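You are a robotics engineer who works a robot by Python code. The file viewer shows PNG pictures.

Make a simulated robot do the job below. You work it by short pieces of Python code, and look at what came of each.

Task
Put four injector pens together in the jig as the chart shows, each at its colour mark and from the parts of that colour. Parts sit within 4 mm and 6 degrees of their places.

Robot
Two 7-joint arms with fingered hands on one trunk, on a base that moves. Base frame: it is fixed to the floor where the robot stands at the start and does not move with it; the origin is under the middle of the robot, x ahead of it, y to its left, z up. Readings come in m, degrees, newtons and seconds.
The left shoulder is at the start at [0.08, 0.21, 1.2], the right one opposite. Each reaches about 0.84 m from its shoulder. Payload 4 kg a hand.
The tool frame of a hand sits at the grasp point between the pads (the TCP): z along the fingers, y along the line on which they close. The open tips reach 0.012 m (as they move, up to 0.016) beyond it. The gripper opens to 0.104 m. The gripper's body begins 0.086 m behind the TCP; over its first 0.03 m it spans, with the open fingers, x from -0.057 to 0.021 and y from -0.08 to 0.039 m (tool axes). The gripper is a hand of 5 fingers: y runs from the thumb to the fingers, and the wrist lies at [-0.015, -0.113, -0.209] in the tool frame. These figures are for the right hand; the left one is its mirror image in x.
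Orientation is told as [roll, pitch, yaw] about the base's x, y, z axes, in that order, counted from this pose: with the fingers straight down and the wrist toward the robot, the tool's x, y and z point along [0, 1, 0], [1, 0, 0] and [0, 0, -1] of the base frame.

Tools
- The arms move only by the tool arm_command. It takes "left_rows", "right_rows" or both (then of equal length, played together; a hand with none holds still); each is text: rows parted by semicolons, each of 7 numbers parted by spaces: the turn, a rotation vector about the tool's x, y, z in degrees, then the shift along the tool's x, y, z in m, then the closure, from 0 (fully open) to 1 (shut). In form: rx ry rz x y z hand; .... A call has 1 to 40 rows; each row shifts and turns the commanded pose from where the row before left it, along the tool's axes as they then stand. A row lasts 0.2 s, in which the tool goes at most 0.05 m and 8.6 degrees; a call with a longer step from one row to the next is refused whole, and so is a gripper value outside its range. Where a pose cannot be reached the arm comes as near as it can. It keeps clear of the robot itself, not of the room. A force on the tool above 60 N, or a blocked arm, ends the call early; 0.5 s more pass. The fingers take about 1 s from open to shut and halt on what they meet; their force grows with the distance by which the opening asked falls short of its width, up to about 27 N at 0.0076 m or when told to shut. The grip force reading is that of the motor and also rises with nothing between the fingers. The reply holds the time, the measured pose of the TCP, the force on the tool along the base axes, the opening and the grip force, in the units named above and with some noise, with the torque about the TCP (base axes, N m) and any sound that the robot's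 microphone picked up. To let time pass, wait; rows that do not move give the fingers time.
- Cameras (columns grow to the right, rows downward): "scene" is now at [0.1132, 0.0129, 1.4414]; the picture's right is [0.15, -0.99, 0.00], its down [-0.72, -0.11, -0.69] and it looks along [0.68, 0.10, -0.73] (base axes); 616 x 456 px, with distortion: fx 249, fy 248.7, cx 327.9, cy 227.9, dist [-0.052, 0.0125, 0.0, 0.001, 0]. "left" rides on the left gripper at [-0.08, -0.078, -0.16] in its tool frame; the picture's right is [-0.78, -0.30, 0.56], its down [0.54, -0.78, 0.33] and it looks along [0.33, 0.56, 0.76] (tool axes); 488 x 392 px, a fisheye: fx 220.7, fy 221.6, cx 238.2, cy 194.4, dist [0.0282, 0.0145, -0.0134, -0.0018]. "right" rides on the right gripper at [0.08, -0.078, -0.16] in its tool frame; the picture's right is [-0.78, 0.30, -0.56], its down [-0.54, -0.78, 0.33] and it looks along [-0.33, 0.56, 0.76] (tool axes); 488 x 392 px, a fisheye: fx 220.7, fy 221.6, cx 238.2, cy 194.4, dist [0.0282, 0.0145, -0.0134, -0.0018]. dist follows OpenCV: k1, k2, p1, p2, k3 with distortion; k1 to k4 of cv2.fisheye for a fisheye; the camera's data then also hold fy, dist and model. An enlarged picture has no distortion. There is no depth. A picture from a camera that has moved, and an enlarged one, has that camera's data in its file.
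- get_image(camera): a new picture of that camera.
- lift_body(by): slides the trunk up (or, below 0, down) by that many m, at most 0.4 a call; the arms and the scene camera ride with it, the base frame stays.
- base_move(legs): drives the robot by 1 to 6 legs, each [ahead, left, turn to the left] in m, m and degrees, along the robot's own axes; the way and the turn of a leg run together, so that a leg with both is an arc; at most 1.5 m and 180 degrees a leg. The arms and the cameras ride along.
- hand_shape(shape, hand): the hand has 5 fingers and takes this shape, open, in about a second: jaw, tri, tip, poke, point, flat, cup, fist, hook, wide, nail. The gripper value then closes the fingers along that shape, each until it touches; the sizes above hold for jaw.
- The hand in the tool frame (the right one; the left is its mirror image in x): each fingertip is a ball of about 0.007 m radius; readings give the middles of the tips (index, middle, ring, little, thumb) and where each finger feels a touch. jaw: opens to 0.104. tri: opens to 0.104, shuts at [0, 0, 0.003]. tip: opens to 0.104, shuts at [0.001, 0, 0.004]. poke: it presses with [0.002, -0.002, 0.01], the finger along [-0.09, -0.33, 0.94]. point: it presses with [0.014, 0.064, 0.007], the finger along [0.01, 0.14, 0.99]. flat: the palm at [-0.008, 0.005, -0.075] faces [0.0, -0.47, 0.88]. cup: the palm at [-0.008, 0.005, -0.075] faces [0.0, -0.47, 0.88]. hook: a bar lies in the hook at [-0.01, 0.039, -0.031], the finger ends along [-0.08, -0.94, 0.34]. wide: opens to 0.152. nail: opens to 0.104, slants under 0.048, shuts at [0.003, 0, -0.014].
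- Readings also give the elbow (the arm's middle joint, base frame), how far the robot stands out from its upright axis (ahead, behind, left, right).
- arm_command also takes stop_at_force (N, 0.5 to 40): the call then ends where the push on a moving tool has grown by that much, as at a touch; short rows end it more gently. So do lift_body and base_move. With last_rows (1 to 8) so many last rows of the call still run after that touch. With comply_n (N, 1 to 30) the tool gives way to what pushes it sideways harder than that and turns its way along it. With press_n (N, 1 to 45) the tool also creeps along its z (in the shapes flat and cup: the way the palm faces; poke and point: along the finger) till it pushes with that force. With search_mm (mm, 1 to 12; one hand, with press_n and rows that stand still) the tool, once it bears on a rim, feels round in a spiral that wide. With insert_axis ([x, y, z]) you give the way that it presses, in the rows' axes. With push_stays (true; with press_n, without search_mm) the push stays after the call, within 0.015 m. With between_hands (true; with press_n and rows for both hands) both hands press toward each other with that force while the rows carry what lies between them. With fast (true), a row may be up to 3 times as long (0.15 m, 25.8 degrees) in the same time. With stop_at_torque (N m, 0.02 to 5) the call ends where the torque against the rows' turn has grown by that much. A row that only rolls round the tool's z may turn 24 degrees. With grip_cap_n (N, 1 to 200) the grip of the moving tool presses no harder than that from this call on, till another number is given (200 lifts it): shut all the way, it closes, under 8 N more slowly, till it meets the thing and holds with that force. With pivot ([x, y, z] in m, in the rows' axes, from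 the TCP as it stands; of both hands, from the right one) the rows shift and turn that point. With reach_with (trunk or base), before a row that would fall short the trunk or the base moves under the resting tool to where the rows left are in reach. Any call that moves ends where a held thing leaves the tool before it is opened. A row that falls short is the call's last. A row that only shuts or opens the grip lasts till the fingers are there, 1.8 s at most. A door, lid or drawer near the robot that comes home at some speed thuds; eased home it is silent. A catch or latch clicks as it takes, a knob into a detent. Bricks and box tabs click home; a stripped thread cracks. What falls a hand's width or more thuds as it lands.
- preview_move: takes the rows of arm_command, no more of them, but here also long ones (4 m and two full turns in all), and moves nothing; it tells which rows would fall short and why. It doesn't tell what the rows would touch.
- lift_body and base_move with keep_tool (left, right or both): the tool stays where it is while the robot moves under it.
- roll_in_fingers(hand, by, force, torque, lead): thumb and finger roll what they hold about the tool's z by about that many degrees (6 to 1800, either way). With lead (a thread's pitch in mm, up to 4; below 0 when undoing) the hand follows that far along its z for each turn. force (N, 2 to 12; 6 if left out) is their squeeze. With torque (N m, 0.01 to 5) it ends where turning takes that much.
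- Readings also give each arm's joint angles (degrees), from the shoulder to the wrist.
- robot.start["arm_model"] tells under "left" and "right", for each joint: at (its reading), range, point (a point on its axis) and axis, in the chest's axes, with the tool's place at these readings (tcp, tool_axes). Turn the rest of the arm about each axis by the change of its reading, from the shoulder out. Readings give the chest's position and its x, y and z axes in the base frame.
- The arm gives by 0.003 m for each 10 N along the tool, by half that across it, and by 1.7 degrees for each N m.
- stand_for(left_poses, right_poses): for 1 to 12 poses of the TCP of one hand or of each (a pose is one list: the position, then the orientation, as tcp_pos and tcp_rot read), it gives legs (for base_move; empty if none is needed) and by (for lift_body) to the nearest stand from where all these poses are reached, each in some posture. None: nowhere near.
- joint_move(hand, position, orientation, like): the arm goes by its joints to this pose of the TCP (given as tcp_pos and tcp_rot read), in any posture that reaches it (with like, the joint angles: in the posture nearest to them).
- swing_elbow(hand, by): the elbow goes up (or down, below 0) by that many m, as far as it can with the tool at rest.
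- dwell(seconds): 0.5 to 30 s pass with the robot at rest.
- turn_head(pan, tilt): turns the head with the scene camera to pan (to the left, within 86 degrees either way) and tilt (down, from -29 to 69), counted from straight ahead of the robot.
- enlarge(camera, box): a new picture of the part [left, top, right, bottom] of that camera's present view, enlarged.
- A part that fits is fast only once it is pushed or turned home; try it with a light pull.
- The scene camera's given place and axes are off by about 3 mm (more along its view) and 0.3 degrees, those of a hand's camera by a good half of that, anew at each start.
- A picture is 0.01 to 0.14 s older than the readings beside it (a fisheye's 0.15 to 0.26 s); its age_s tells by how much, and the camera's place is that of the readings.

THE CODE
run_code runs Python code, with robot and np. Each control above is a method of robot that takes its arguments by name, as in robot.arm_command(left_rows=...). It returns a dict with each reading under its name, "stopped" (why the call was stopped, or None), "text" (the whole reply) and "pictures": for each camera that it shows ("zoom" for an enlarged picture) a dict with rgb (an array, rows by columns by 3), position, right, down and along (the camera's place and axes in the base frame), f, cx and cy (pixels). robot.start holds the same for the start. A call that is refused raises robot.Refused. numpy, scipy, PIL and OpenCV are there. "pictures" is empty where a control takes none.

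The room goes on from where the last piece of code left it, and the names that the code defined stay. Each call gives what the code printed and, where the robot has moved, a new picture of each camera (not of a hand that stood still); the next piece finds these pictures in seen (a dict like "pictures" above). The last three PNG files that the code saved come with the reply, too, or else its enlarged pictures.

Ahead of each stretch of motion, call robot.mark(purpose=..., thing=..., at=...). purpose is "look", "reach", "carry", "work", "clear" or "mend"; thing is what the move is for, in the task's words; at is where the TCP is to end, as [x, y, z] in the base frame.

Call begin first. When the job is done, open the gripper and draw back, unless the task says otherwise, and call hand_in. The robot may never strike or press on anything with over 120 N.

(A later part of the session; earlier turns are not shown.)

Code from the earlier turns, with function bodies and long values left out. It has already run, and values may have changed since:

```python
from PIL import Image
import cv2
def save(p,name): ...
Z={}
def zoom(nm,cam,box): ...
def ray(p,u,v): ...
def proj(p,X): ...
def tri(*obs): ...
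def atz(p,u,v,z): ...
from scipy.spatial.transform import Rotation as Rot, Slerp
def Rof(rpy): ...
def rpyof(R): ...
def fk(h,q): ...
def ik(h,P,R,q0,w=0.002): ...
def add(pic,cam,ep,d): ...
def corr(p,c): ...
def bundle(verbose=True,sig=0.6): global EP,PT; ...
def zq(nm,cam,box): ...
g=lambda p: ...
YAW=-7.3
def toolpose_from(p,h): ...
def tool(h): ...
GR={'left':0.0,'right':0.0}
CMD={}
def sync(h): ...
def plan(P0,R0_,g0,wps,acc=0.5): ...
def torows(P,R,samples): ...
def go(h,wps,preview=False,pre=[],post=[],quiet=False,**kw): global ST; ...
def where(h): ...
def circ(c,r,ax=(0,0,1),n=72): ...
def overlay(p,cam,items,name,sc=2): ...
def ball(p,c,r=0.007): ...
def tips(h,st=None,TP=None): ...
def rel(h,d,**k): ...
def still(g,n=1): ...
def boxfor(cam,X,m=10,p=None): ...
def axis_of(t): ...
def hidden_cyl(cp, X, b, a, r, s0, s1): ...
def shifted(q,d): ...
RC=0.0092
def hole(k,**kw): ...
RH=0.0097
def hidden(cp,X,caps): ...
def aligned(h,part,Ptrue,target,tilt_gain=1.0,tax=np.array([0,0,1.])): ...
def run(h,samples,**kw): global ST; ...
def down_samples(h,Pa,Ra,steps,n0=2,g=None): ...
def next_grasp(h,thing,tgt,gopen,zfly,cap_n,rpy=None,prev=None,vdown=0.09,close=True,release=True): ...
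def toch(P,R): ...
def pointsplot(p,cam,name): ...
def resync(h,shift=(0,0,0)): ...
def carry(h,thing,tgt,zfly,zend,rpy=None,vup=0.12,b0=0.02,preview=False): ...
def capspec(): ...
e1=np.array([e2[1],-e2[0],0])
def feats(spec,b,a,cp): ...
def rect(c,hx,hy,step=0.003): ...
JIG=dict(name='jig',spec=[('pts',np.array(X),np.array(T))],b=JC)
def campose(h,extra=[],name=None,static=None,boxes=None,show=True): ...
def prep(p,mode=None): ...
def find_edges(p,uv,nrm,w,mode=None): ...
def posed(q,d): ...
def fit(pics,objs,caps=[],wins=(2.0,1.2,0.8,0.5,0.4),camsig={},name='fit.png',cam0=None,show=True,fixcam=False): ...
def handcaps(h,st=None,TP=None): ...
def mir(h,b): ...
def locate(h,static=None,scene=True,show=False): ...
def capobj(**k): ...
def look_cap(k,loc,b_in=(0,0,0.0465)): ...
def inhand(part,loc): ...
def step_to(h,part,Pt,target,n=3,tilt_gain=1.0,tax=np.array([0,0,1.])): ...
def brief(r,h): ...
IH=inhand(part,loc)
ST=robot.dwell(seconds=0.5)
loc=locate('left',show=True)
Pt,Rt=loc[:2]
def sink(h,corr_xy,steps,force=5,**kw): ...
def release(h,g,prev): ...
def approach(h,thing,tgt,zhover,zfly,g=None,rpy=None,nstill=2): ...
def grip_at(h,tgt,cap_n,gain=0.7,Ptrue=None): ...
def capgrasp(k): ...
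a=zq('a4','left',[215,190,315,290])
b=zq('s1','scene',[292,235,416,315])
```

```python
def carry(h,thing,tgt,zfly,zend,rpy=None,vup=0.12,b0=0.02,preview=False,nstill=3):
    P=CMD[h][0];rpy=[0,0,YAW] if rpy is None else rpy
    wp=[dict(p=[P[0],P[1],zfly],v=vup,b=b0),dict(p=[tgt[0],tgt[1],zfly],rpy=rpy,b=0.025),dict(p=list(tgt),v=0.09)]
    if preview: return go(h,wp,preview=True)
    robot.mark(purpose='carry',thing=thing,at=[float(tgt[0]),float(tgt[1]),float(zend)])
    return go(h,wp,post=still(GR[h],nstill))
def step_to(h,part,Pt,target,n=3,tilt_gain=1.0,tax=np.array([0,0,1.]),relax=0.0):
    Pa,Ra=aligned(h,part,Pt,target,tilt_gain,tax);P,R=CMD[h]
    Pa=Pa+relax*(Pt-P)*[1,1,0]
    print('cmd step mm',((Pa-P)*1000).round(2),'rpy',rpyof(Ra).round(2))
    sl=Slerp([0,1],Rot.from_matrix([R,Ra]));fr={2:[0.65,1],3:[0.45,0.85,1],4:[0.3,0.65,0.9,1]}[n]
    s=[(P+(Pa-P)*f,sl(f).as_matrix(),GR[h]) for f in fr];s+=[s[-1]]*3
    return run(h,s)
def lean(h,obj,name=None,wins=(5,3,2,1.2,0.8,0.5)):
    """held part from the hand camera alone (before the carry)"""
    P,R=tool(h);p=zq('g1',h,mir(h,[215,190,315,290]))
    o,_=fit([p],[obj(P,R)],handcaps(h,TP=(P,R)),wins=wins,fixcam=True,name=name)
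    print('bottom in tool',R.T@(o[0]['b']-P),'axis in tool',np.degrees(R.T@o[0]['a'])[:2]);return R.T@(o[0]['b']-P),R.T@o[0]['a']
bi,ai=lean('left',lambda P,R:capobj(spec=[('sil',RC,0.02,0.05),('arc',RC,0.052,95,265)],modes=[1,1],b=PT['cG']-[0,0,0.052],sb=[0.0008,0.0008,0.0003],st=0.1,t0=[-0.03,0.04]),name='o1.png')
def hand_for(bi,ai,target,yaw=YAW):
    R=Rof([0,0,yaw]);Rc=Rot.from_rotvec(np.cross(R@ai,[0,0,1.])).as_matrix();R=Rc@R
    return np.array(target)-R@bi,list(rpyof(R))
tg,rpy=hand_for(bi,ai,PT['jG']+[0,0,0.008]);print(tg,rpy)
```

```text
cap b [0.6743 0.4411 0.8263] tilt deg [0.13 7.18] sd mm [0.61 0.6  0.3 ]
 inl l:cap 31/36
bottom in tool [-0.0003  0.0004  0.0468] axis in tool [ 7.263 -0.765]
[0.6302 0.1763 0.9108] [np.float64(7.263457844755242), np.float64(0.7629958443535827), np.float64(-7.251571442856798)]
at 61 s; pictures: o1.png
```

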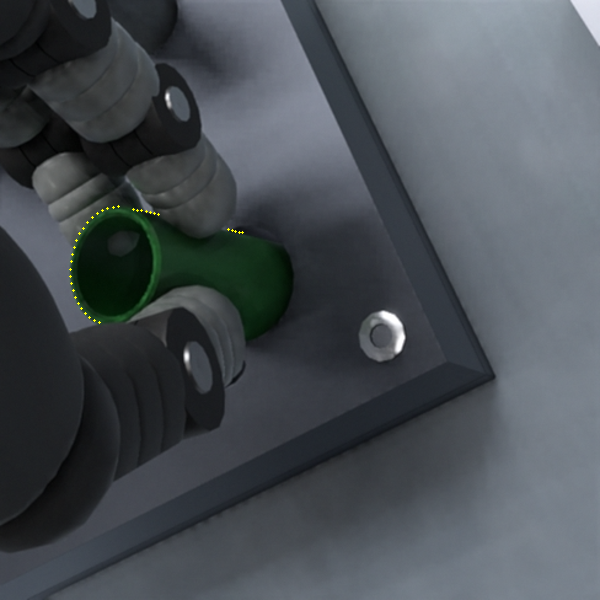

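```python
robot.mark(purpose='carry',thing='green cap',at=[0.63,0.177,0.873])
r=go('left',[rel('left',[0,0.0006,0.012],v=0.05)],post=still(1,2))
print(np.array(ST['left_fingertips'])[[0,1,4]].tolist())
bi0,ai0=bi,ai
bi,ai=lean('left',lambda P,R:capobj(spec=[('sil',RC,0.008,0.05),('arc',RC,0.052,95,265)],modes=[1,1],b=P+R@bi0,sb=[0.002,0.002,0.0003],st=0.1,t=[0.002,0.125]),name='o1.png')
```

```text
t 62.5 tcp_pos=[0.6749, 0.4412, 0.8856] tcp_rot=[0.2, 0.0, -7.2] contact_force=[0.2, -0.5, 0.5] width=0.0114 gripper_force=11.9
    left_mean force: [-0.2, -0.14, -0.14]
    left_touch: [[-0.0032, 0.0054, 0.0033], [0.0075, 0.0094, 0.0037], -, -, [0.0007, -0.0087, 0.0021]]
[[-0.0081, 0.0057, 0.003], [0.0092, 0.0128, 0.0038], [-0.002, -0.0129, 0.0025]]
cap b [0.6741 0.4412 0.8384] tilt deg [1.77 7.21] sd mm [1.23 1.15 0.3 ]
 inl l:cap 31/42
bottom in tool [-0.     -0.0004  0.0468] axis in tool [7.4424 0.8411]
at 63 s; pictures: scene, left, o1.png
```

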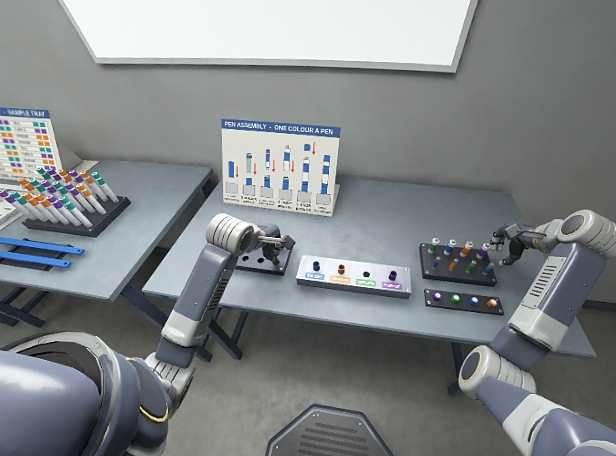

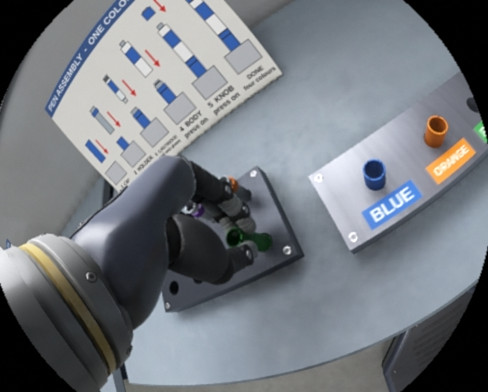

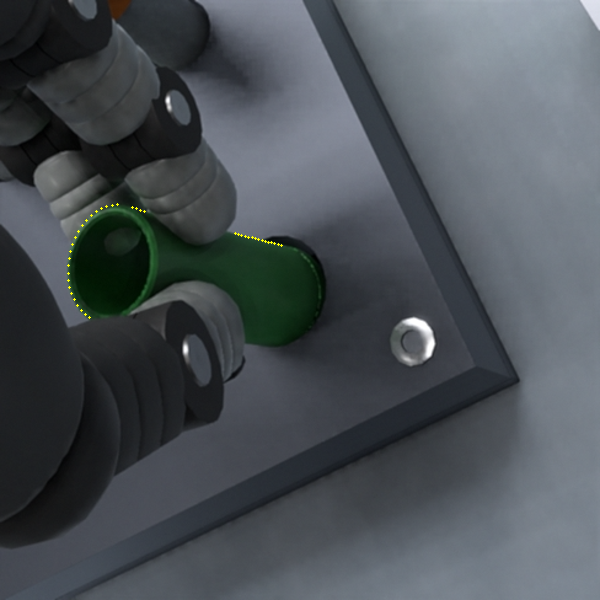

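```python
g0=Z['g1'];top0=bi+0.052*ai
ST=robot.dwell(seconds=1.0);print(np.array(ST['left_fingertips'])[[0,1,4]].tolist())
bi0,ai0=bi,ai
bi,ai=lean('left',lambda P,R:capobj(spec=[('sil',RC,0.008,0.05),('arc',RC,0.052,95,265)],modes=[1,1],b=P+R@bi0,sb=[0.002,0.002,0.0003],st=0.1,t=[0.02,0.125]),name='o1.png')
print((bi+0.052*ai-top0)*1000)
uv=np.array([[85,215],[160,185],[150,240],[255,235]],np.float32)[:,None]
print((cv2.calcOpticalFlowPyrLK(g(g0),g(Z['g1']),uv,None,winSize=(45,45),maxLevel=2)[0]-uv)[:,0])
```

```text
[[-0.0081, 0.0057, 0.003], [0.0092, 0.0128, 0.0038], [0.0011, -0.0134, 0.0025]]
cap b [0.675  0.4407 0.8385] tilt deg [0.17 8.06] sd mm [0.98 1.08 0.3 ]
 inl l:cap 43/47
bottom in tool [-0.0003  0.0006  0.0469] axis in tool [ 8.0764 -0.8418]
[ 0.2599 -0.5445  0.0998]
[[ 0.8318  0.2965]
 [-2.2576  2.5733]
 [-2.5963  4.1142]
 [ 3.8132 -0.6975]]
at 64 s; pictures: scene, o1.png
```

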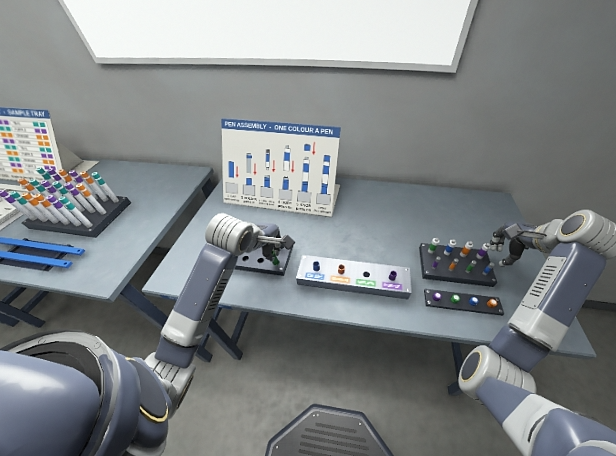

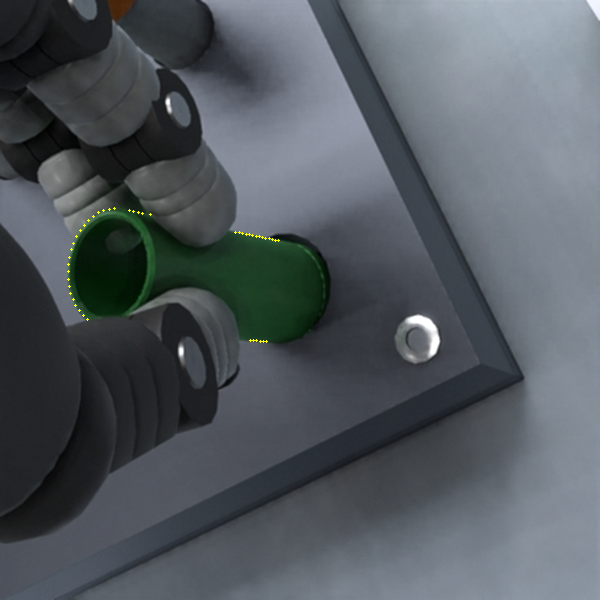

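```python
robot.mark(purpose='mend',thing='green cap',at=[0.674,0.441,0.872])
tg=capgrasp('cG')+[0.0003,0.0005,0.0005]
r=go('left',[dict(p=tg,v=0.05)],post=still(1)+still(0.79))
print(np.array(ST['left_fingertips'])[[0,1,4]].tolist());where('left')
P,R=tool('left');p=zq('g1','left',[215,190,315,290])
o,_=fit([p],[capobj(spec=[('sil',RC,0.02,0.05),('arc',RC,0.052,95,265)],modes=[1,1],b=PT['cG']-[0,0,0.052],sb=[0.0008,0.0008,0.0003],st=0.05)],handcaps('left'),wins=(4,3,2,1.2,0.8,0.5),fixcam=True,name='o1.png')
print('at tip level in tool',R.T@(o[0]['b']+0.043*o[0]['a']-P))
```

```text
t 65.6 tcp_pos=[0.6745, 0.4429, 0.8717] tcp_rot=[0.2, 0.0, -7.2] contact_force=[-0.5, -0.1, 0.0] width=0.0229 gripper_force=0.0
    left_mean force: [-0.04, -0.94, 0.7]
[[-0.0087, 0.0181, 0.0036], [0.0083, 0.0174, 0.004], [0.0001, -0.0197, 0.0028]]
left tool [0.6731 0.4423 0.8722] [ 0.07  0.17 -7.07] minus cmd mm [-1.46  0.8  -0.33] reading minus tool [ 1.4  0.6 -0.5]
cap b [0.6741 0.4409 0.8262] tilt deg [-1.11 -0.8 ] sd mm [0.64 0.48 0.29]
 inl l:cap 55/67
at tip level in tool [-0.0019  0.0004  0.003 ]
at 66 s; pictures: scene, left, o1.png
```

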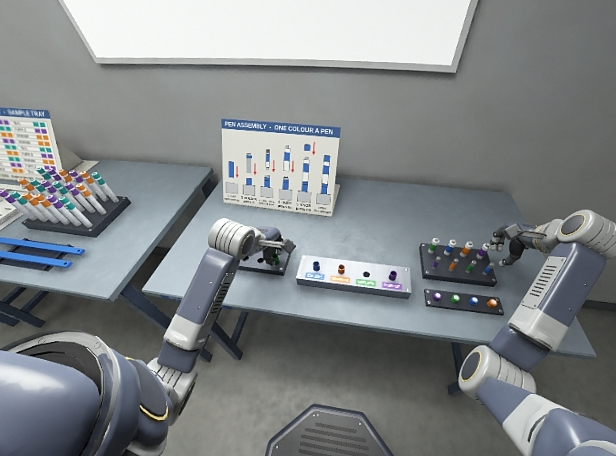

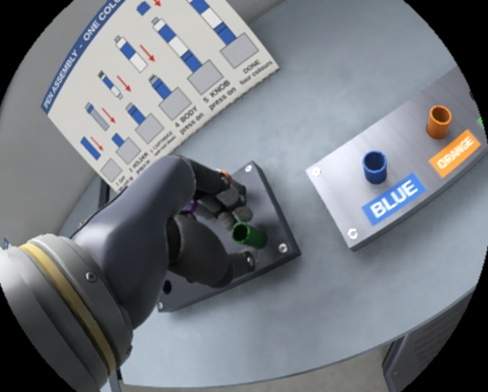

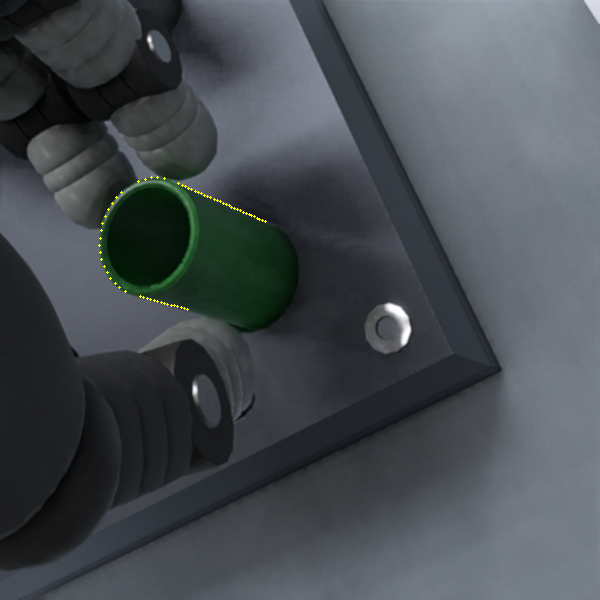

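```python
R=CMD['left'][1];Pn=CMD['left'][0]+R@[-0.0017,0,0]
r=run('left',[(Pn,R,0.79),(Pn,R,0.79),(Pn,R,0.79),(Pn,R,1.0)],grip_cap_n=12)
print(np.array(ST['left_fingertips'])[[0,1,4]].tolist());where('left')
bi,ai=lean('left',lambda P,R:capobj(spec=[('sil',RC,0.02,0.05),('arc',RC,0.052,95,265)],modes=[1,1],b=PT['cG']-[0,0,0.052],sb=[0.0008,0.0008,0.0003],st=0.1),name='o1.png')
```

```text
t 67.5 tcp_pos=[0.6735, 0.4386, 0.8715] tcp_rot=[0.2, 0.0, -7.2] contact_force=[0.8, 0.8, -0.3] width=0.0109 gripper_force=12.4
    left_mean force: [0.15, 0.0, 0.18]
    left_touch: [[-0.0063, 0.0077, 0.0037], [0.0059, 0.0071, 0.0041], -, -, [0.0002, -0.0084, 0.0026]]
[[-0.0082, 0.0119, 0.0041], [0.0091, 0.0108, 0.0036], [-0.0001, -0.0136, 0.0025]]
left tool [0.6732 0.4397 0.872 ] [ 0.05  0.03 -7.17] minus cmd mm [-1.15 -0.07 -0.47] reading minus tool [ 0.3 -1.1 -0.5]
cap b [0.6742 0.441  0.8263] tilt deg [-2.34 -1.51] sd mm [0.67 0.52 0.3 ]
 inl l:cap 33/47
bottom in tool [0.0014 0.0009 0.0458] axis in tool [-1.7304 -2.1627]
at 67 s; pictures: scene, left, o1.png
```

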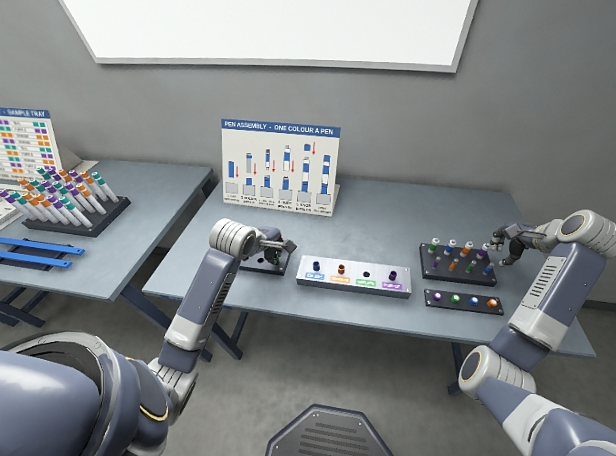

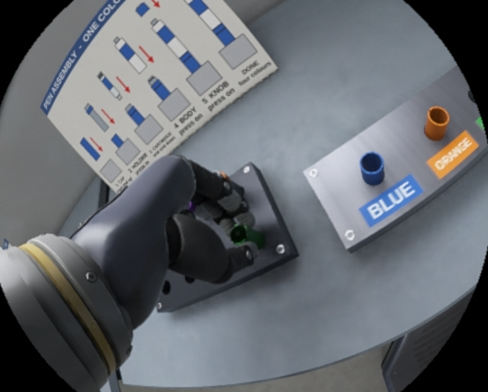

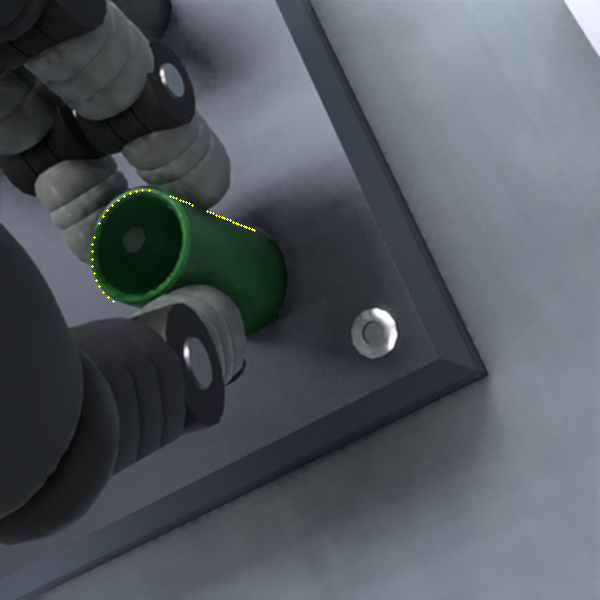

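```python
tg,rpy=hand_for(bi,ai,PT['jG']+[0.0012,0.0012,0.008]);print(tg,rpy)
r=carry('left','green cap',tg,0.94,0.872,rpy=rpy);print(ST['left_joint angles'])
loc=locate('left');part=look_cap('jG',loc,bi)
```

```text
[0.6328 0.1829 0.9101] [np.float64(-1.7311945982318548), np.float64(2.162394505476834), np.float64(-7.332674787685458)]
t 71.0 tcp_pos=[0.6323, 0.1818, 0.9094] tcp_rot=[-1.6, 2.3, -7.4] contact_force=[0.8, -0.1, 0.0] width=0.0098 gripper_force=12.0
    left_mean force: [-0.27, 0.3, 0.08]
    left_touch: [[-0.0075, 0.0064, 0.004], [0.0063, 0.0074, 0.0036], -, -, [0.0008, -0.0088, 0.0032]]
[2.8, 46.3, -57.8, 92.7, 11.4, -96.2, 57.5]
t 71.0 true [0.6318 0.1818 0.9087] true-cmd mm [-0.98 -1.18 -1.37] rep-cmd [-0.7 -1.4 -0.1] rpy [-1.69  2.24 -7.27]
cap b [0.6291 0.1798 0.8643] tilt deg [0.47 2.25] sd mm [0.17 0.1  0.3 ]
 inl l:cap 71/83 l:jG 13/21 s:cap 40/42 s:jG 16/27
offset mm [-1.6495 -2.0493  8.0363] bottom in tool [-0.0009 -0.0007  0.0445]
at 71 s; pictures: scene, left, fit.png
```

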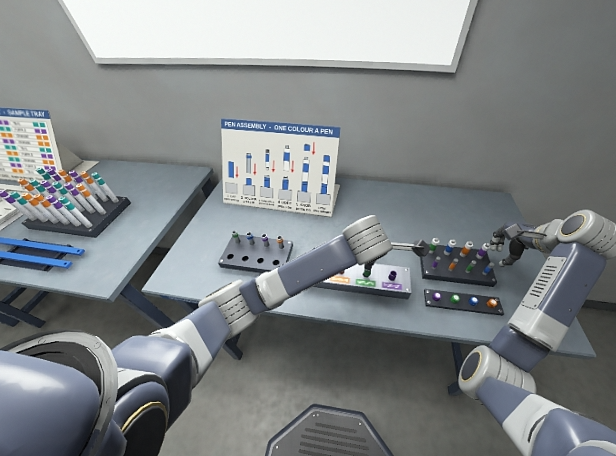

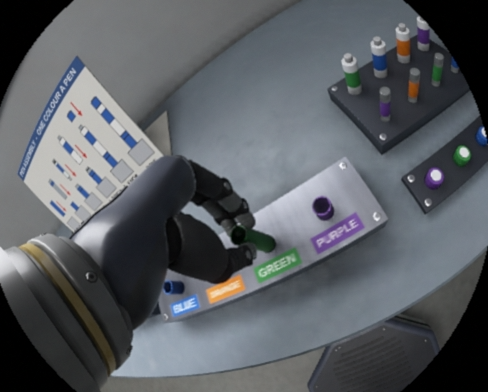

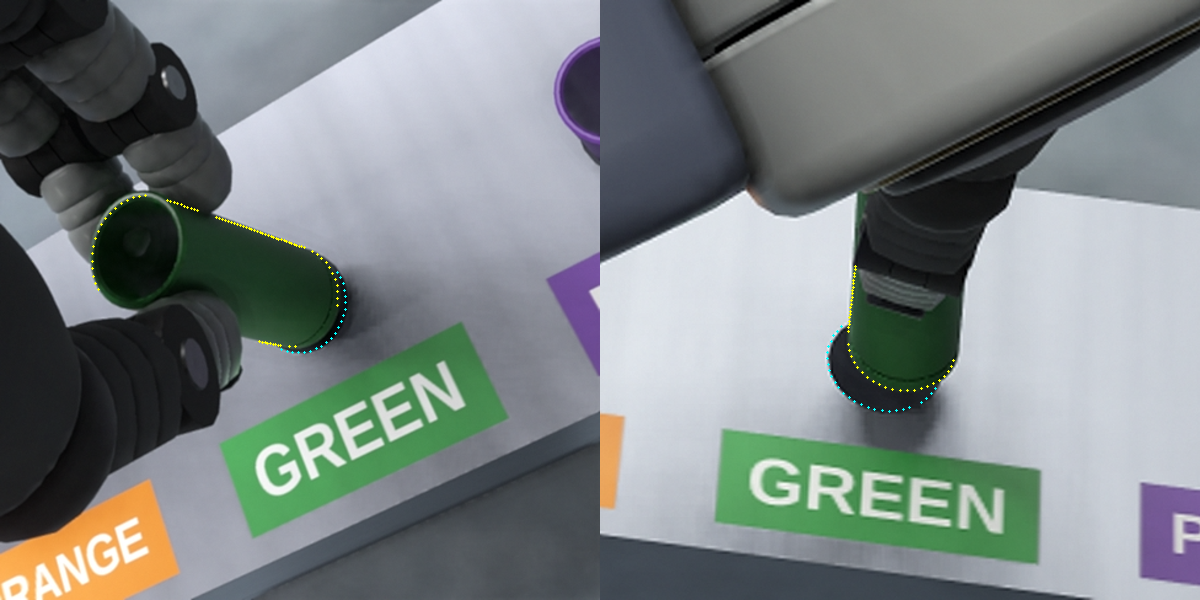

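```python
IH=inhand(part,loc)
r=step_to('left',part,loc[0],PT['jG']+[0,0,0.0025],relax=0.6)
loc=locate('left');Pt,Rt=loc[:2]
off1=Pt+Rt@IH[0]-PT['jG'];print('by hand pose: offset',off1*1000,np.degrees(Rt@IH[1])[:2])
part=look_cap('jG',loc,IH[0]);off=(part['b']-PT['jG']+off1)/2
if np.linalg.norm(off[:2])<0.0015 and np.linalg.norm(off1-off)<0.0006:
    r=sink('left',-off[:2],[0.0005,0.0015,0.002,0.003,0.005,0.005,0.005,0.005,0.0035,off[2]-0.0005]);where('left')
```

```text
cmd step mm [ 0.7  -0.4  -5.47] rpy [ 0.56  1.99 -7.25]
t 72.2 tcp_pos=[0.6335, 0.1814, 0.9052] tcp_rot=[0.7, 2.3, -7.2] contact_force=[-0.6, 0.6, -0.2] width=0.0098 gripper_force=12.3
    left_mean force: [-0.19, 0.16, 0.08]
    left_touch: [[-0.0067, 0.0063, 0.0045], [0.0062, 0.0068, 0.0039], -, -, [-0.0001, -0.0087, 0.003]]
t 72.2 true [0.6322 0.1813 0.9029] true-cmd mm [-1.24 -1.22 -1.67] rep-cmd [-2.1 -1.1 -0.5] rpy [ 0.68  2.24 -7.17]
by hand pose: offset [-0.9743 -0.6719  2.2087] [ 0.1632 -0.102 ]
cap b [0.6296 0.1811 0.8586] tilt deg [ 0.19 -0.03] sd mm [0.16 0.1  0.31]
 inl l:cap 70/91 l:jG 3/3 s:cap 36/36 s:jG 11/19
offset mm [-1.0569 -0.7444  2.3202] bottom in tool [-0.001  -0.0008  0.0444]
t 74.7 tcp_pos=[0.6338, 0.1822, 0.8725] tcp_rot=[0.7, 2.4, -7.2] contact_force=[-3.2, -0.6, 2.7] width=0.0104 gripper_force=12.2
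    left_touch: [[-0.0063, 0.0073, 0.0047], [0.0053, 0.0072, 0.003], -, -, [0.0006, -0.0093, 0.0035]]
left tool [0.6327 0.1835 0.8705] [ 0.74  2.29 -7.14] minus cmd mm [-1.76  0.29 -1.89] reading minus tool [ 1.1 -1.3  2. ]
at 75 s; pictures: scene, left, fit.png
```

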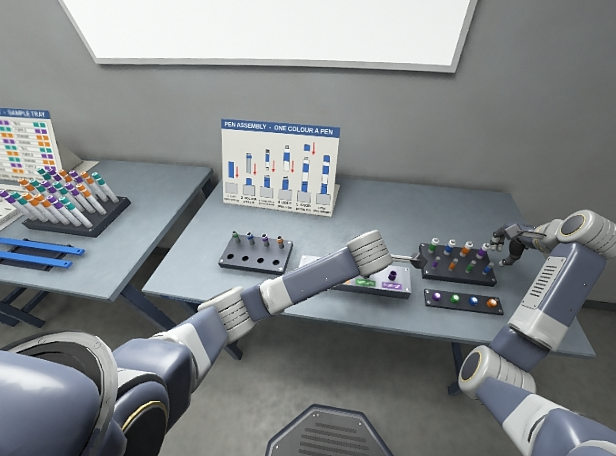

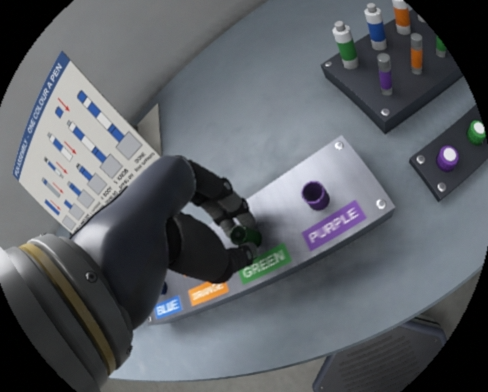

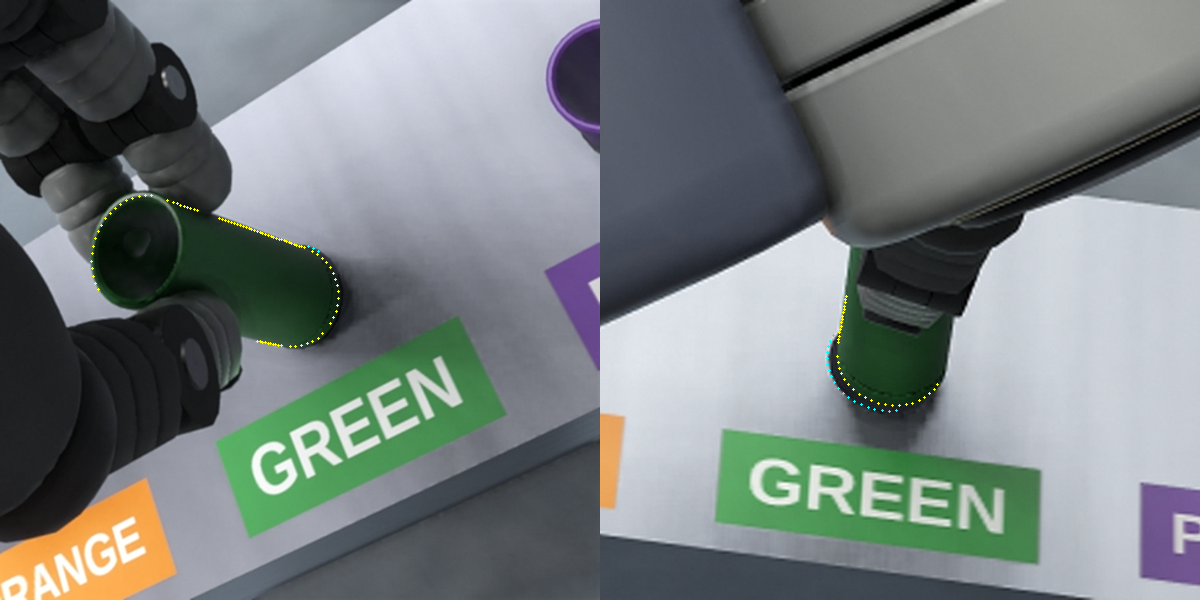

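```python
def traymodel(name,keys,hx,hy,dz=-0.0003):
    c=np.mean([PT[k] for k in keys],0)+[0,0,dz];X,T=rect(c,hx,hy,0.004)
    return dict(name=name,spec=[('pts',np.array(X),np.array(T))],b=c)
LT=traymodel('ltray',['ls2','ls3'],0.058,0.1);RT=traymodel('rtray',['rs1','rs2','rs3','rs4'],0.058,0.1);KT=traymodel('ktray',['ks1','ks2','ks3','ks4'],0.024,0.1)
release('left',0.66,'green cap')
def holdgrasp(k): return PT[k]+e1*0.0007+[0,0,-0.011+0.0035]
approach('left','orange holder',holdgrasp('hO'),0.905,0.915,g=0.66,nstill=3)
loc=locate('left',static=[LT,JIG],show=True)
RT_=0.0072;RR=0.0091
def holdobj(**k): return dict(dict(name='holder',spec=[('sil',RT_,0.002,0.045),('arc',RT_-0.0001,0,-80,80),('sil',RR,0.048,0.054),('arc',RR,0.047,-80,80),('arc',RT_,0.062,95,265),('sil',RT_,0.057,0.061)],modes=[0,0,1,1,0,0],solid=[(RT_,0,0.062),(RR,0.047,0.055)]),**k)
def look_tray(h,obj,k,L,loc,name='fit.png',wins=(1.5,1,0.6,0.4),st=0.01):
    Pt,Rt,cs,HC=loc
    pics=[zq('m1',h,mir(h,[225,190,315,280])),zq('m2','scene',boxfor('scene',[PT[k],PT[k]-[0,0,0.04]],12))]
    o,_=fit(pics,[obj(b=PT[k]-[0,0,L],sb=[0.001,0.001,0.0005],st=st)],HC,wins=wins,cam0=cs,fixcam=True,name=name)
    top=o[0]['b']+L*o[0]['a'];print('top minus map mm',(top-PT[k])*1000);return top
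def holdtop(**k):
    o=holdobj(**k);o['spec']=[('sil',RT_,0.022,0.045)]+o['spec'][2:];o['modes']=[0]+o['modes'][2:];return o
top=look_tray('left',holdtop,'hO',0.062,loc)
def seated_caps(cs,keys='BOGP'):
    out={}
    for c in keys:
        k='j'+c;p=zq('m4','scene',boxfor('scene',[PT[k],PT[k]+[0,0,0.022]],14))
        o,_=fit([p],[capobj(spec=[('sil',RC,0.033,0.05),('arc',RC,0.052,95,265)],modes=[1,1],b=PT[k]-[0,0,0.030],sb=[0.0004,0.0004,0.0002],st=0.02)],[],wins=(1.5,1,0.6,0.4),cam0=cs,fixcam=True,name=None,show=False)
        out[c]=o[0]['b']+0.052*o[0]['a'];print(c,'cap top from hole mm',((out[c]-PT[k])*1000).round(2))
    return out
CT=seated_caps(loc[2])
```

```text
t 76.4 tcp_pos=[0.6341, 0.182, 0.8716] tcp_rot=[0.7, 2.4, -7.2] contact_force=[0.1, 0.3, 0.0] width=0.0342 gripper_force=0.1
    left_mean force: [-0.69, -0.12, 0.74]
t 79.3 tcp_pos=[0.7337, 0.4341, 0.9055] tcp_rot=[0.4, 0.3, -7.4] contact_force=[0.0, -0.3, 0.1] width=0.0342 gripper_force=0.1
    left_mean force: [-0.19, 0.17, -0.2]
cam {'left': [-0.4, -0.4, -0.9, -0.8, -0.5, -0.1], 'scene': [-0.8, -0.1, 0.4, -0.3, -0.2, 0.3]} inl l:ltray 79/82 l:jig 13/15 l:ltray 32/32 l:jig 29/34 l:ltray 74/80 s:ltray 0/2 s:jig 262/372
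t 79.3 true [0.733  0.4345 0.9044] true-cmd mm [-1.04  1.15 -0.61] rep-cmd [-0.7  1.6  0.3] rpy [ 0.32  0.26 -7.38]
holder b [0.7335 0.4335 0.8259] tilt deg [0.11 0.25] sd mm [0.39 0.24 0.3 ]
 inl l:holder 79/95 s:holder 47/65
top minus map mm [ 0.2289  0.2971 -0.0633]
B cap top from hole mm [-0.94  0.07 21.96]
O cap top from hole mm [-1.98 -0.37 21.92]
G cap top from hole mm [-1.98  0.01 21.92]
P cap top from hole mm [-0.93 -0.51 21.97]
at 79 s; pictures: scene, left, fit.png
```

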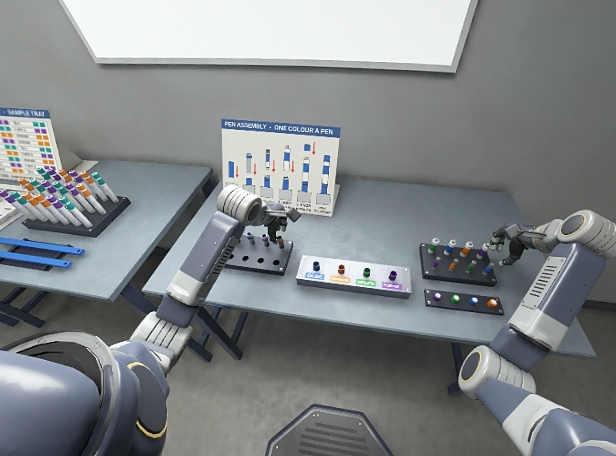

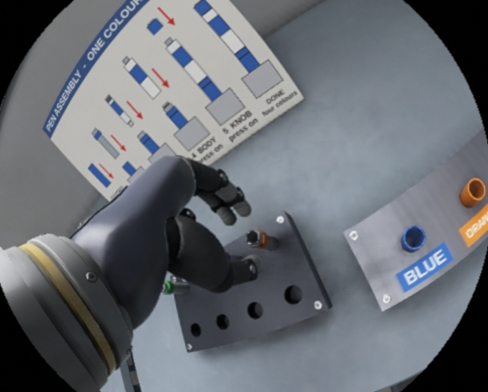

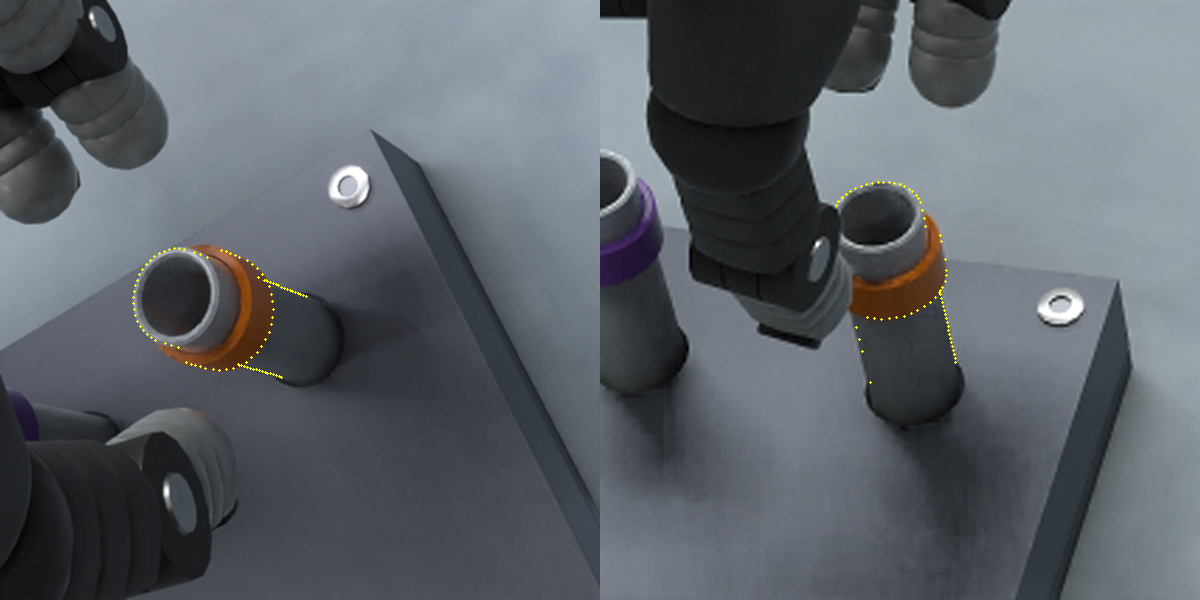

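```python
cs=loc[2];ims=[]
for c in 'BOGP':
    k='j'+c;p=zq('m4','scene',boxfor('scene',[PT[k],PT[k]+[0,0,0.022]],9));q=posed(corr(p,'scene'),cs['scene'])
    im=overlay(dict(q,rgb=p['rgb']),np.zeros(6),[(circ(PT[k],RH,n=30),'cyan'),(circ(PT[k]+[0,0,0.022],RC,n=30),'yellow')],None,sc=1);ims.append(np.asarray(im)[:,150:466])
Image.fromarray(np.hstack(ims)).save('o1.png')
pl=robot.get_image(camera='left')['pictures']['left']
pics=[zq('m1','left',boxfor('left',[PT['jB'],PT['jB']+[0,0,0.022]],22,pl)),zq('m2','scene',boxfor('scene',[PT['jB'],PT['jB']+[0,0,0.022]],12))]
o,_=fit(pics,[capobj(spec=[('sil',RC,0.033,0.05),('arc',RC,0.052,95,265)],modes=[1,1],b=PT['jB']-[0,0,0.030],sb=[0.001,0.001,0.002],st=0.02)],[],wins=(1.5,1,0.6,0.4),cam0=cs,fixcam=True)
print((o[0]['b']+0.052*o[0]['a']-PT['jB'])*1000)
```

```text
cap b [0.649  0.321  0.8253] tilt deg [ 0.02 -0.1 ] sd mm [0.35 0.45 0.38]
 inl l:cap 58/58 s:cap 29/51
[ 0.5133  0.198  20.9859]
at 79 s; pictures: o1.png, fit.png
```

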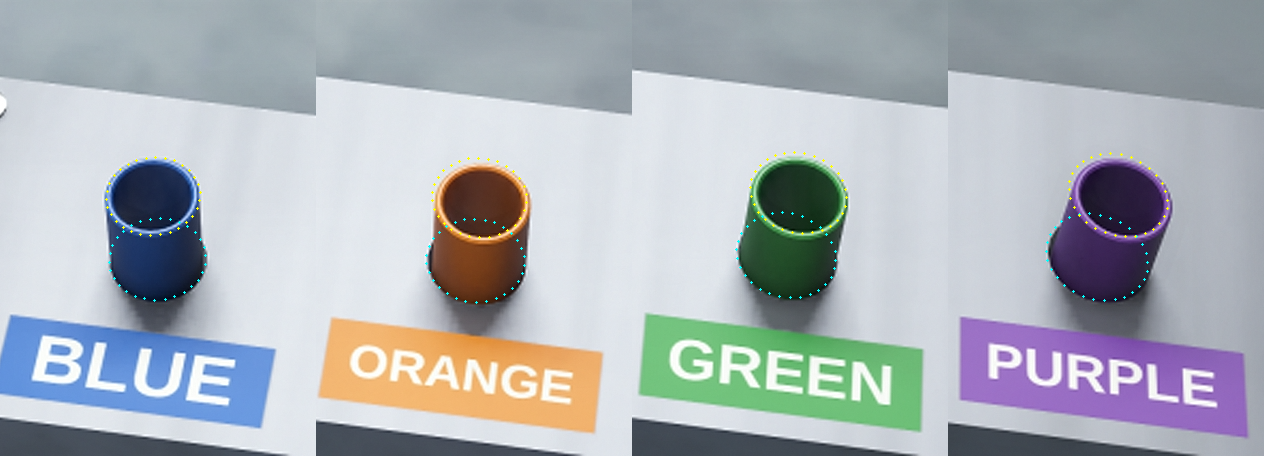

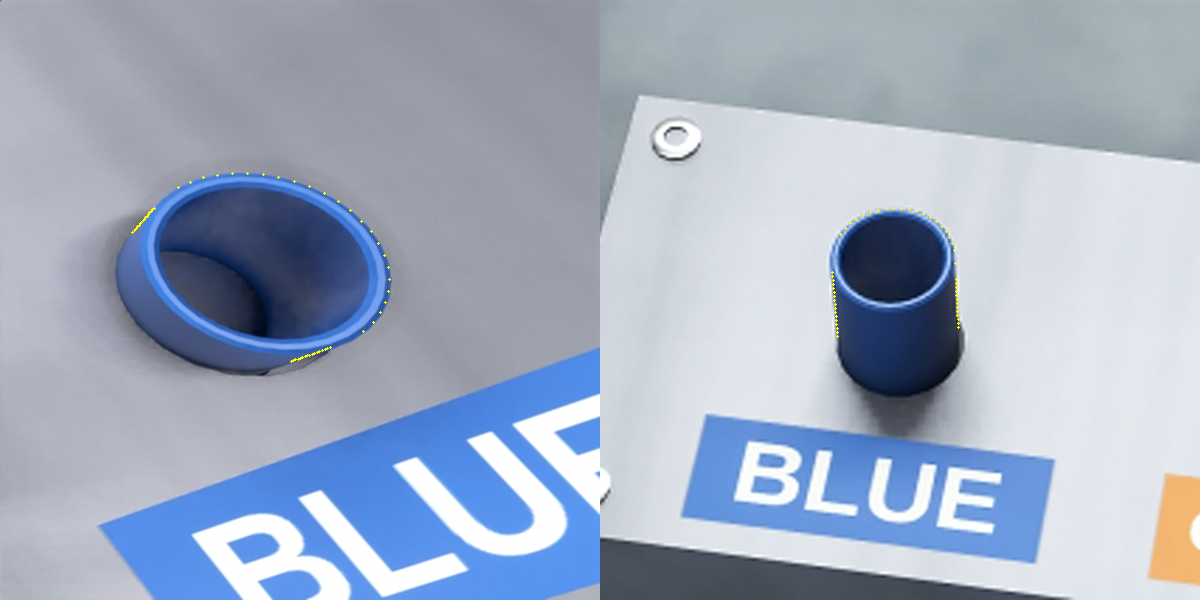

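```python
def grip_at(h,tgt,cap_n,gnarrow,Ptrue,gain=0.85):
    err=Ptrue-CMD[h][0];t=np.array(tgt)-err*gain
    r=go(h,[dict(p=t,v=0.06,g=gnarrow)],post=still(gnarrow,2)+still(1),grip_cap_n=cap_n)
    P=tool(h)[0];print('at grasp minus target mm',((P-tgt)*1000).round(2),'tips',np.array(ST[h+'_fingertips'])[[0,1,4]].tolist())
    return r
grip_at('left',top+e1*0.0005+[0,0,-0.0075],22,0.79,loc[0])
bi,ai=lean('left',lambda P,R:holdtop(b=top-[0,0,0.062],sb=[0.0008,0.0008,0.0003],st=0.1),name='o1.png',wins=(3,2,1.2,0.8,0.5))
```

```text
t 81.0 tcp_pos=[0.735, 0.4315, 0.8815] tcp_rot=[0.4, 0.3, -7.4] contact_force=[-0.2, -1.3, -0.7] width=0.0169 gripper_force=22.1
    left_mean force: [-0.21, -0.01, 0.27]
    left_touch: [[-0.0051, 0.0085, 0.0034], [0.008, 0.0121, 0.0022], -, -, [0.0, -0.0049, 0.0008]]
at grasp minus target mm [-0.53 -2.11  0.14] tips [[-0.0079, 0.0121, 0.0035], [0.0093, 0.016, 0.0028], [-0.001, -0.0096, 0.0011]]
holder b [0.7336 0.434  0.8259] tilt deg [4.63 1.52] sd mm [0.67 0.51 0.3 ]
 inl l:holder 44/52
bottom in tool [0.0021 0.0001 0.0546] axis in tool [2.4065 4.0226]
at 81 s; pictures: scene, left, o1.png
```

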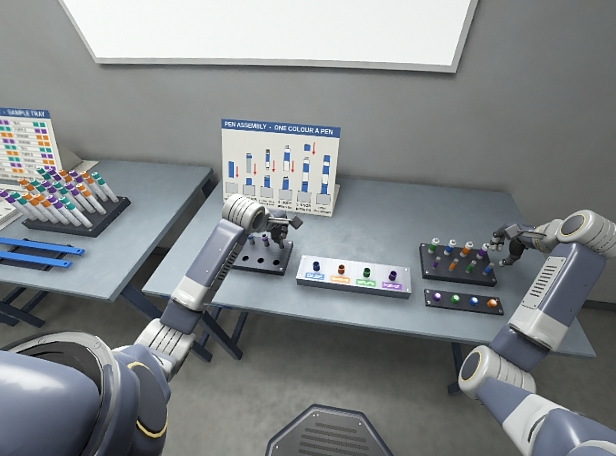

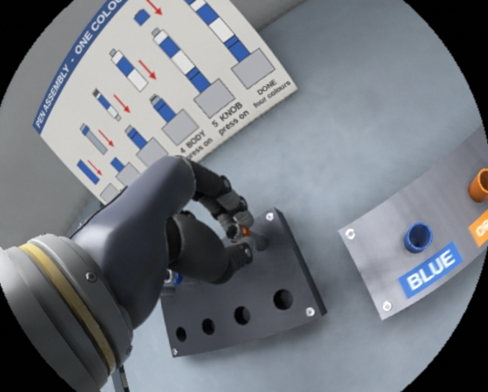

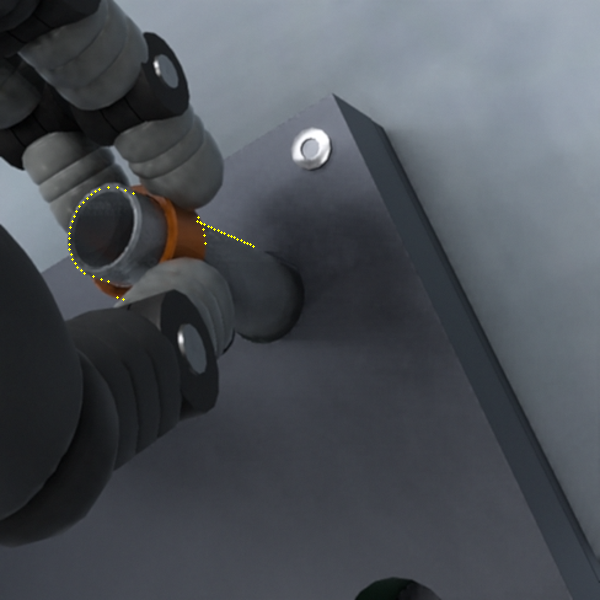

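```python
ZC=PT['jO'][2]+0.0217   # cap rim height
def seatcap(k,**kw): return dict(dict(name='cap',spec=[('sil',RC-0.0001,0.033,0.05),('arc',RC-0.0001,0.0512,95,265),('arc',RC,0.0305,-70,70)][:2],modes=[1,1],solid=[(RC,0.03,0.0515)],b=np.array([PT[k][0],PT[k][1],ZC-0.052]),sb=[0.0004,0.0004,0.0002],st=0.008,col='cyan'),**kw)
def look_hold(k,loc,b_in,a_in=(0,0,-1.),wins=(3,2,1.2,0.8,0.5,0.4),sz=0.0012):
    Pt,Rt,cs,HC=loc;a=Rt@np.array(a_in)
    pics=[zq('m1','left',[215,190,315,290]),zq('m2','scene',boxfor('scene',[PT[k],PT[k]+[0,0,0.05]],12))]
    o,_=fit(pics,[holdobj(b=Pt+Rt@np.array(b_in),t=a[:2]/a[2],sb=[0.003,0.003,sz],st=0.05),seatcap(k)],HC,wins=wins,cam0=cs,fixcam=True)
    tg=o[1]['b']+0.052*o[1]['a']
    print('cap mouth from hole mm',((tg-PT[k])*1000).round(2),'offset mm',((o[0]['b']-tg)*1000).round(2),'bottom in tool',Rt.T@(o[0]['b']-Pt))
    return o[0],tg
ai=np.array([0.022,0.07,-1]);ai/=np.linalg.norm(ai)
tg,rpy=hand_for(bi,ai,np.array([PT['jO'][0]+0.001,PT['jO'][1]+0.001,ZC+0.008]));print(tg,rpy)
r=carry('left','orange holder',tg,0.955,0.886,rpy=rpy);print(ST['left_joint angles'],np.array(ST['left_fingertips'])[[0,1,4]].tolist())
loc=locate('left');part,mouth=look_hold('jO',loc,bi,ai)
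```

```text
[0.6363 0.2495 0.9404] [np.float64(1.2591736089337477), np.float64(-3.9996295981701393), np.float64(-7.3439690037978105)]
t 83.9 tcp_pos=[0.636, 0.2476, 0.9411] tcp_rot=[1.2, -3.6, -7.3] contact_force=[-0.3, -0.6, 0.0] width=0.0146 gripper_force=22.4
    left_mean force: [0.0, -0.19, -0.01]
    left_touch: [[-0.004, 0.0077, 0.0025], [0.0075, 0.012, 0.0028], -, -, [0.0003, -0.0044, 0.0018]]
[15.3, 44.4, -62.4, 105.9, 8.2, -99.8, 52.2] [[-0.008, 0.0109, 0.0031], [0.0082, 0.0166, 0.003], [-0.0013, -0.0097, 0.0006]]
t 83.9 true [0.6346 0.2483 0.94  ] true-cmd mm [-1.72 -1.22 -0.43] rep-cmd [-1.8 -1.6  0. ] rpy [ 1.12 -3.79 -7.2 ]
holder b [0.6363 0.251  0.887 ] tilt deg [0.96 0.48] sd mm [0.21 0.11 0.37]
cap b [0.639  0.2508 0.826 ] tilt deg [-0.48 -0.48] sd mm [0.28 0.24 0.2 ]
 inl l:holder 80/103 l:cap 22/36 s:holder 27/33 s:cap 27/36
cap mouth from hole mm [-1.02 -0.92 21.72] offset mm [-2.3   0.64  8.97] bottom in tool [ 0.0018 -0.0022  0.053 ]
at 84 s; pictures: scene, left, fit.png
```

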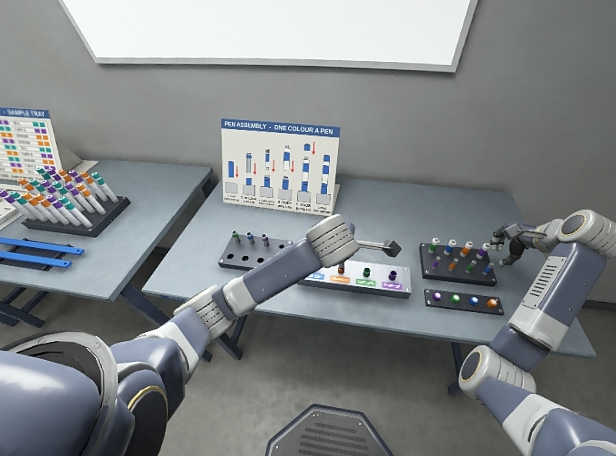

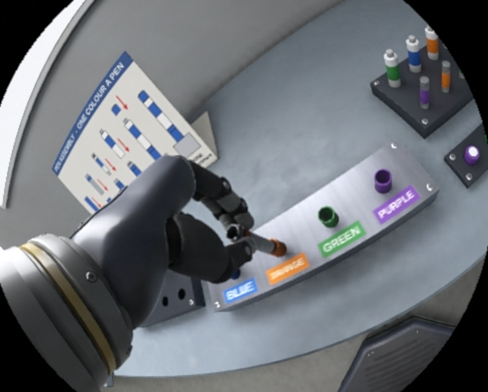

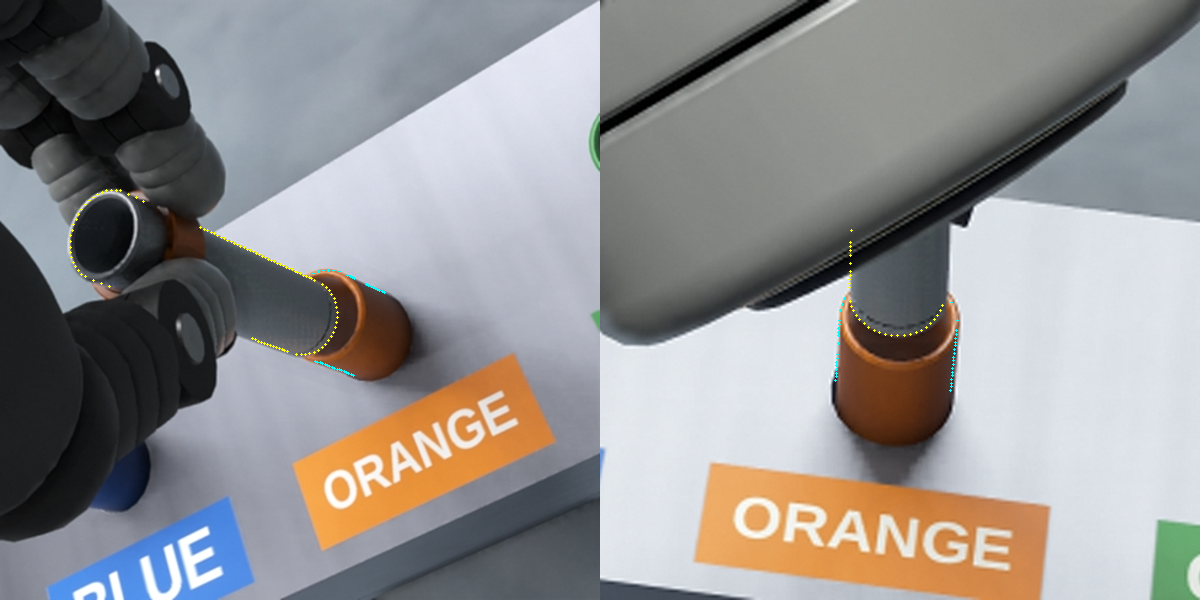

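```python
IH=inhand(part,loc)
r=step_to('left',part,loc[0],mouth+[0.0002,0.0002,0.0025],relax=0.3)
loc=locate('left');Pt,Rt=loc[:2]
off1=Pt+Rt@IH[0]-mouth;print('by hand pose: offset',off1*1000,np.degrees(Rt@IH[1])[:2])
part,mouth2=look_hold('jO',loc,IH[0],IH[1],wins=(1.2,0.8,0.5,0.4),sz=0.0005)
```

```text
cmd step mm [ 1.1  -1.25 -6.53] rpy [ 1.86 -4.89 -7.39]
t 85.2 tcp_pos=[0.6373, 0.248, 0.934] tcp_rot=[1.8, -4.6, -7.4] contact_force=[-0.7, -0.2, 0.6] width=0.0137 gripper_force=21.9
    left_mean force: [-0.19, -0.12, 0.14]
    left_touch: [[-0.0036, 0.0083, 0.0033], [0.0069, 0.0124, 0.0032], -, -, [0.0004, -0.0031, 0.0008]]
t 85.2 true [0.6362 0.247  0.9332] true-cmd mm [-1.24 -1.3  -0.69] rep-cmd [-1.1 -1.4 -0.4] rpy [ 1.76 -4.85 -7.18]
by hand pose: offset [ 0.3162 -0.2285  2.2411] [-0.1617 -0.0149]
holder b [0.6387 0.2513 0.8801] tilt deg [ 0.65 -0.68] sd mm [0.23 0.21 0.33]
cap b [0.6396 0.2513 0.826 ] tilt deg [-0.01 -0.09] sd mm [0.28 0.25 0.2 ]
 inl l:holder 50/73 l:cap 35/38 s:holder 16/21 s:cap 9/12
cap mouth from hole mm [-0.04 -0.08 21.7 ] offset mm [-0.85  0.05  2.11] bottom in tool [ 0.0029 -0.0025  0.0532]
at 85 s; pictures: scene, left, fit.png
```

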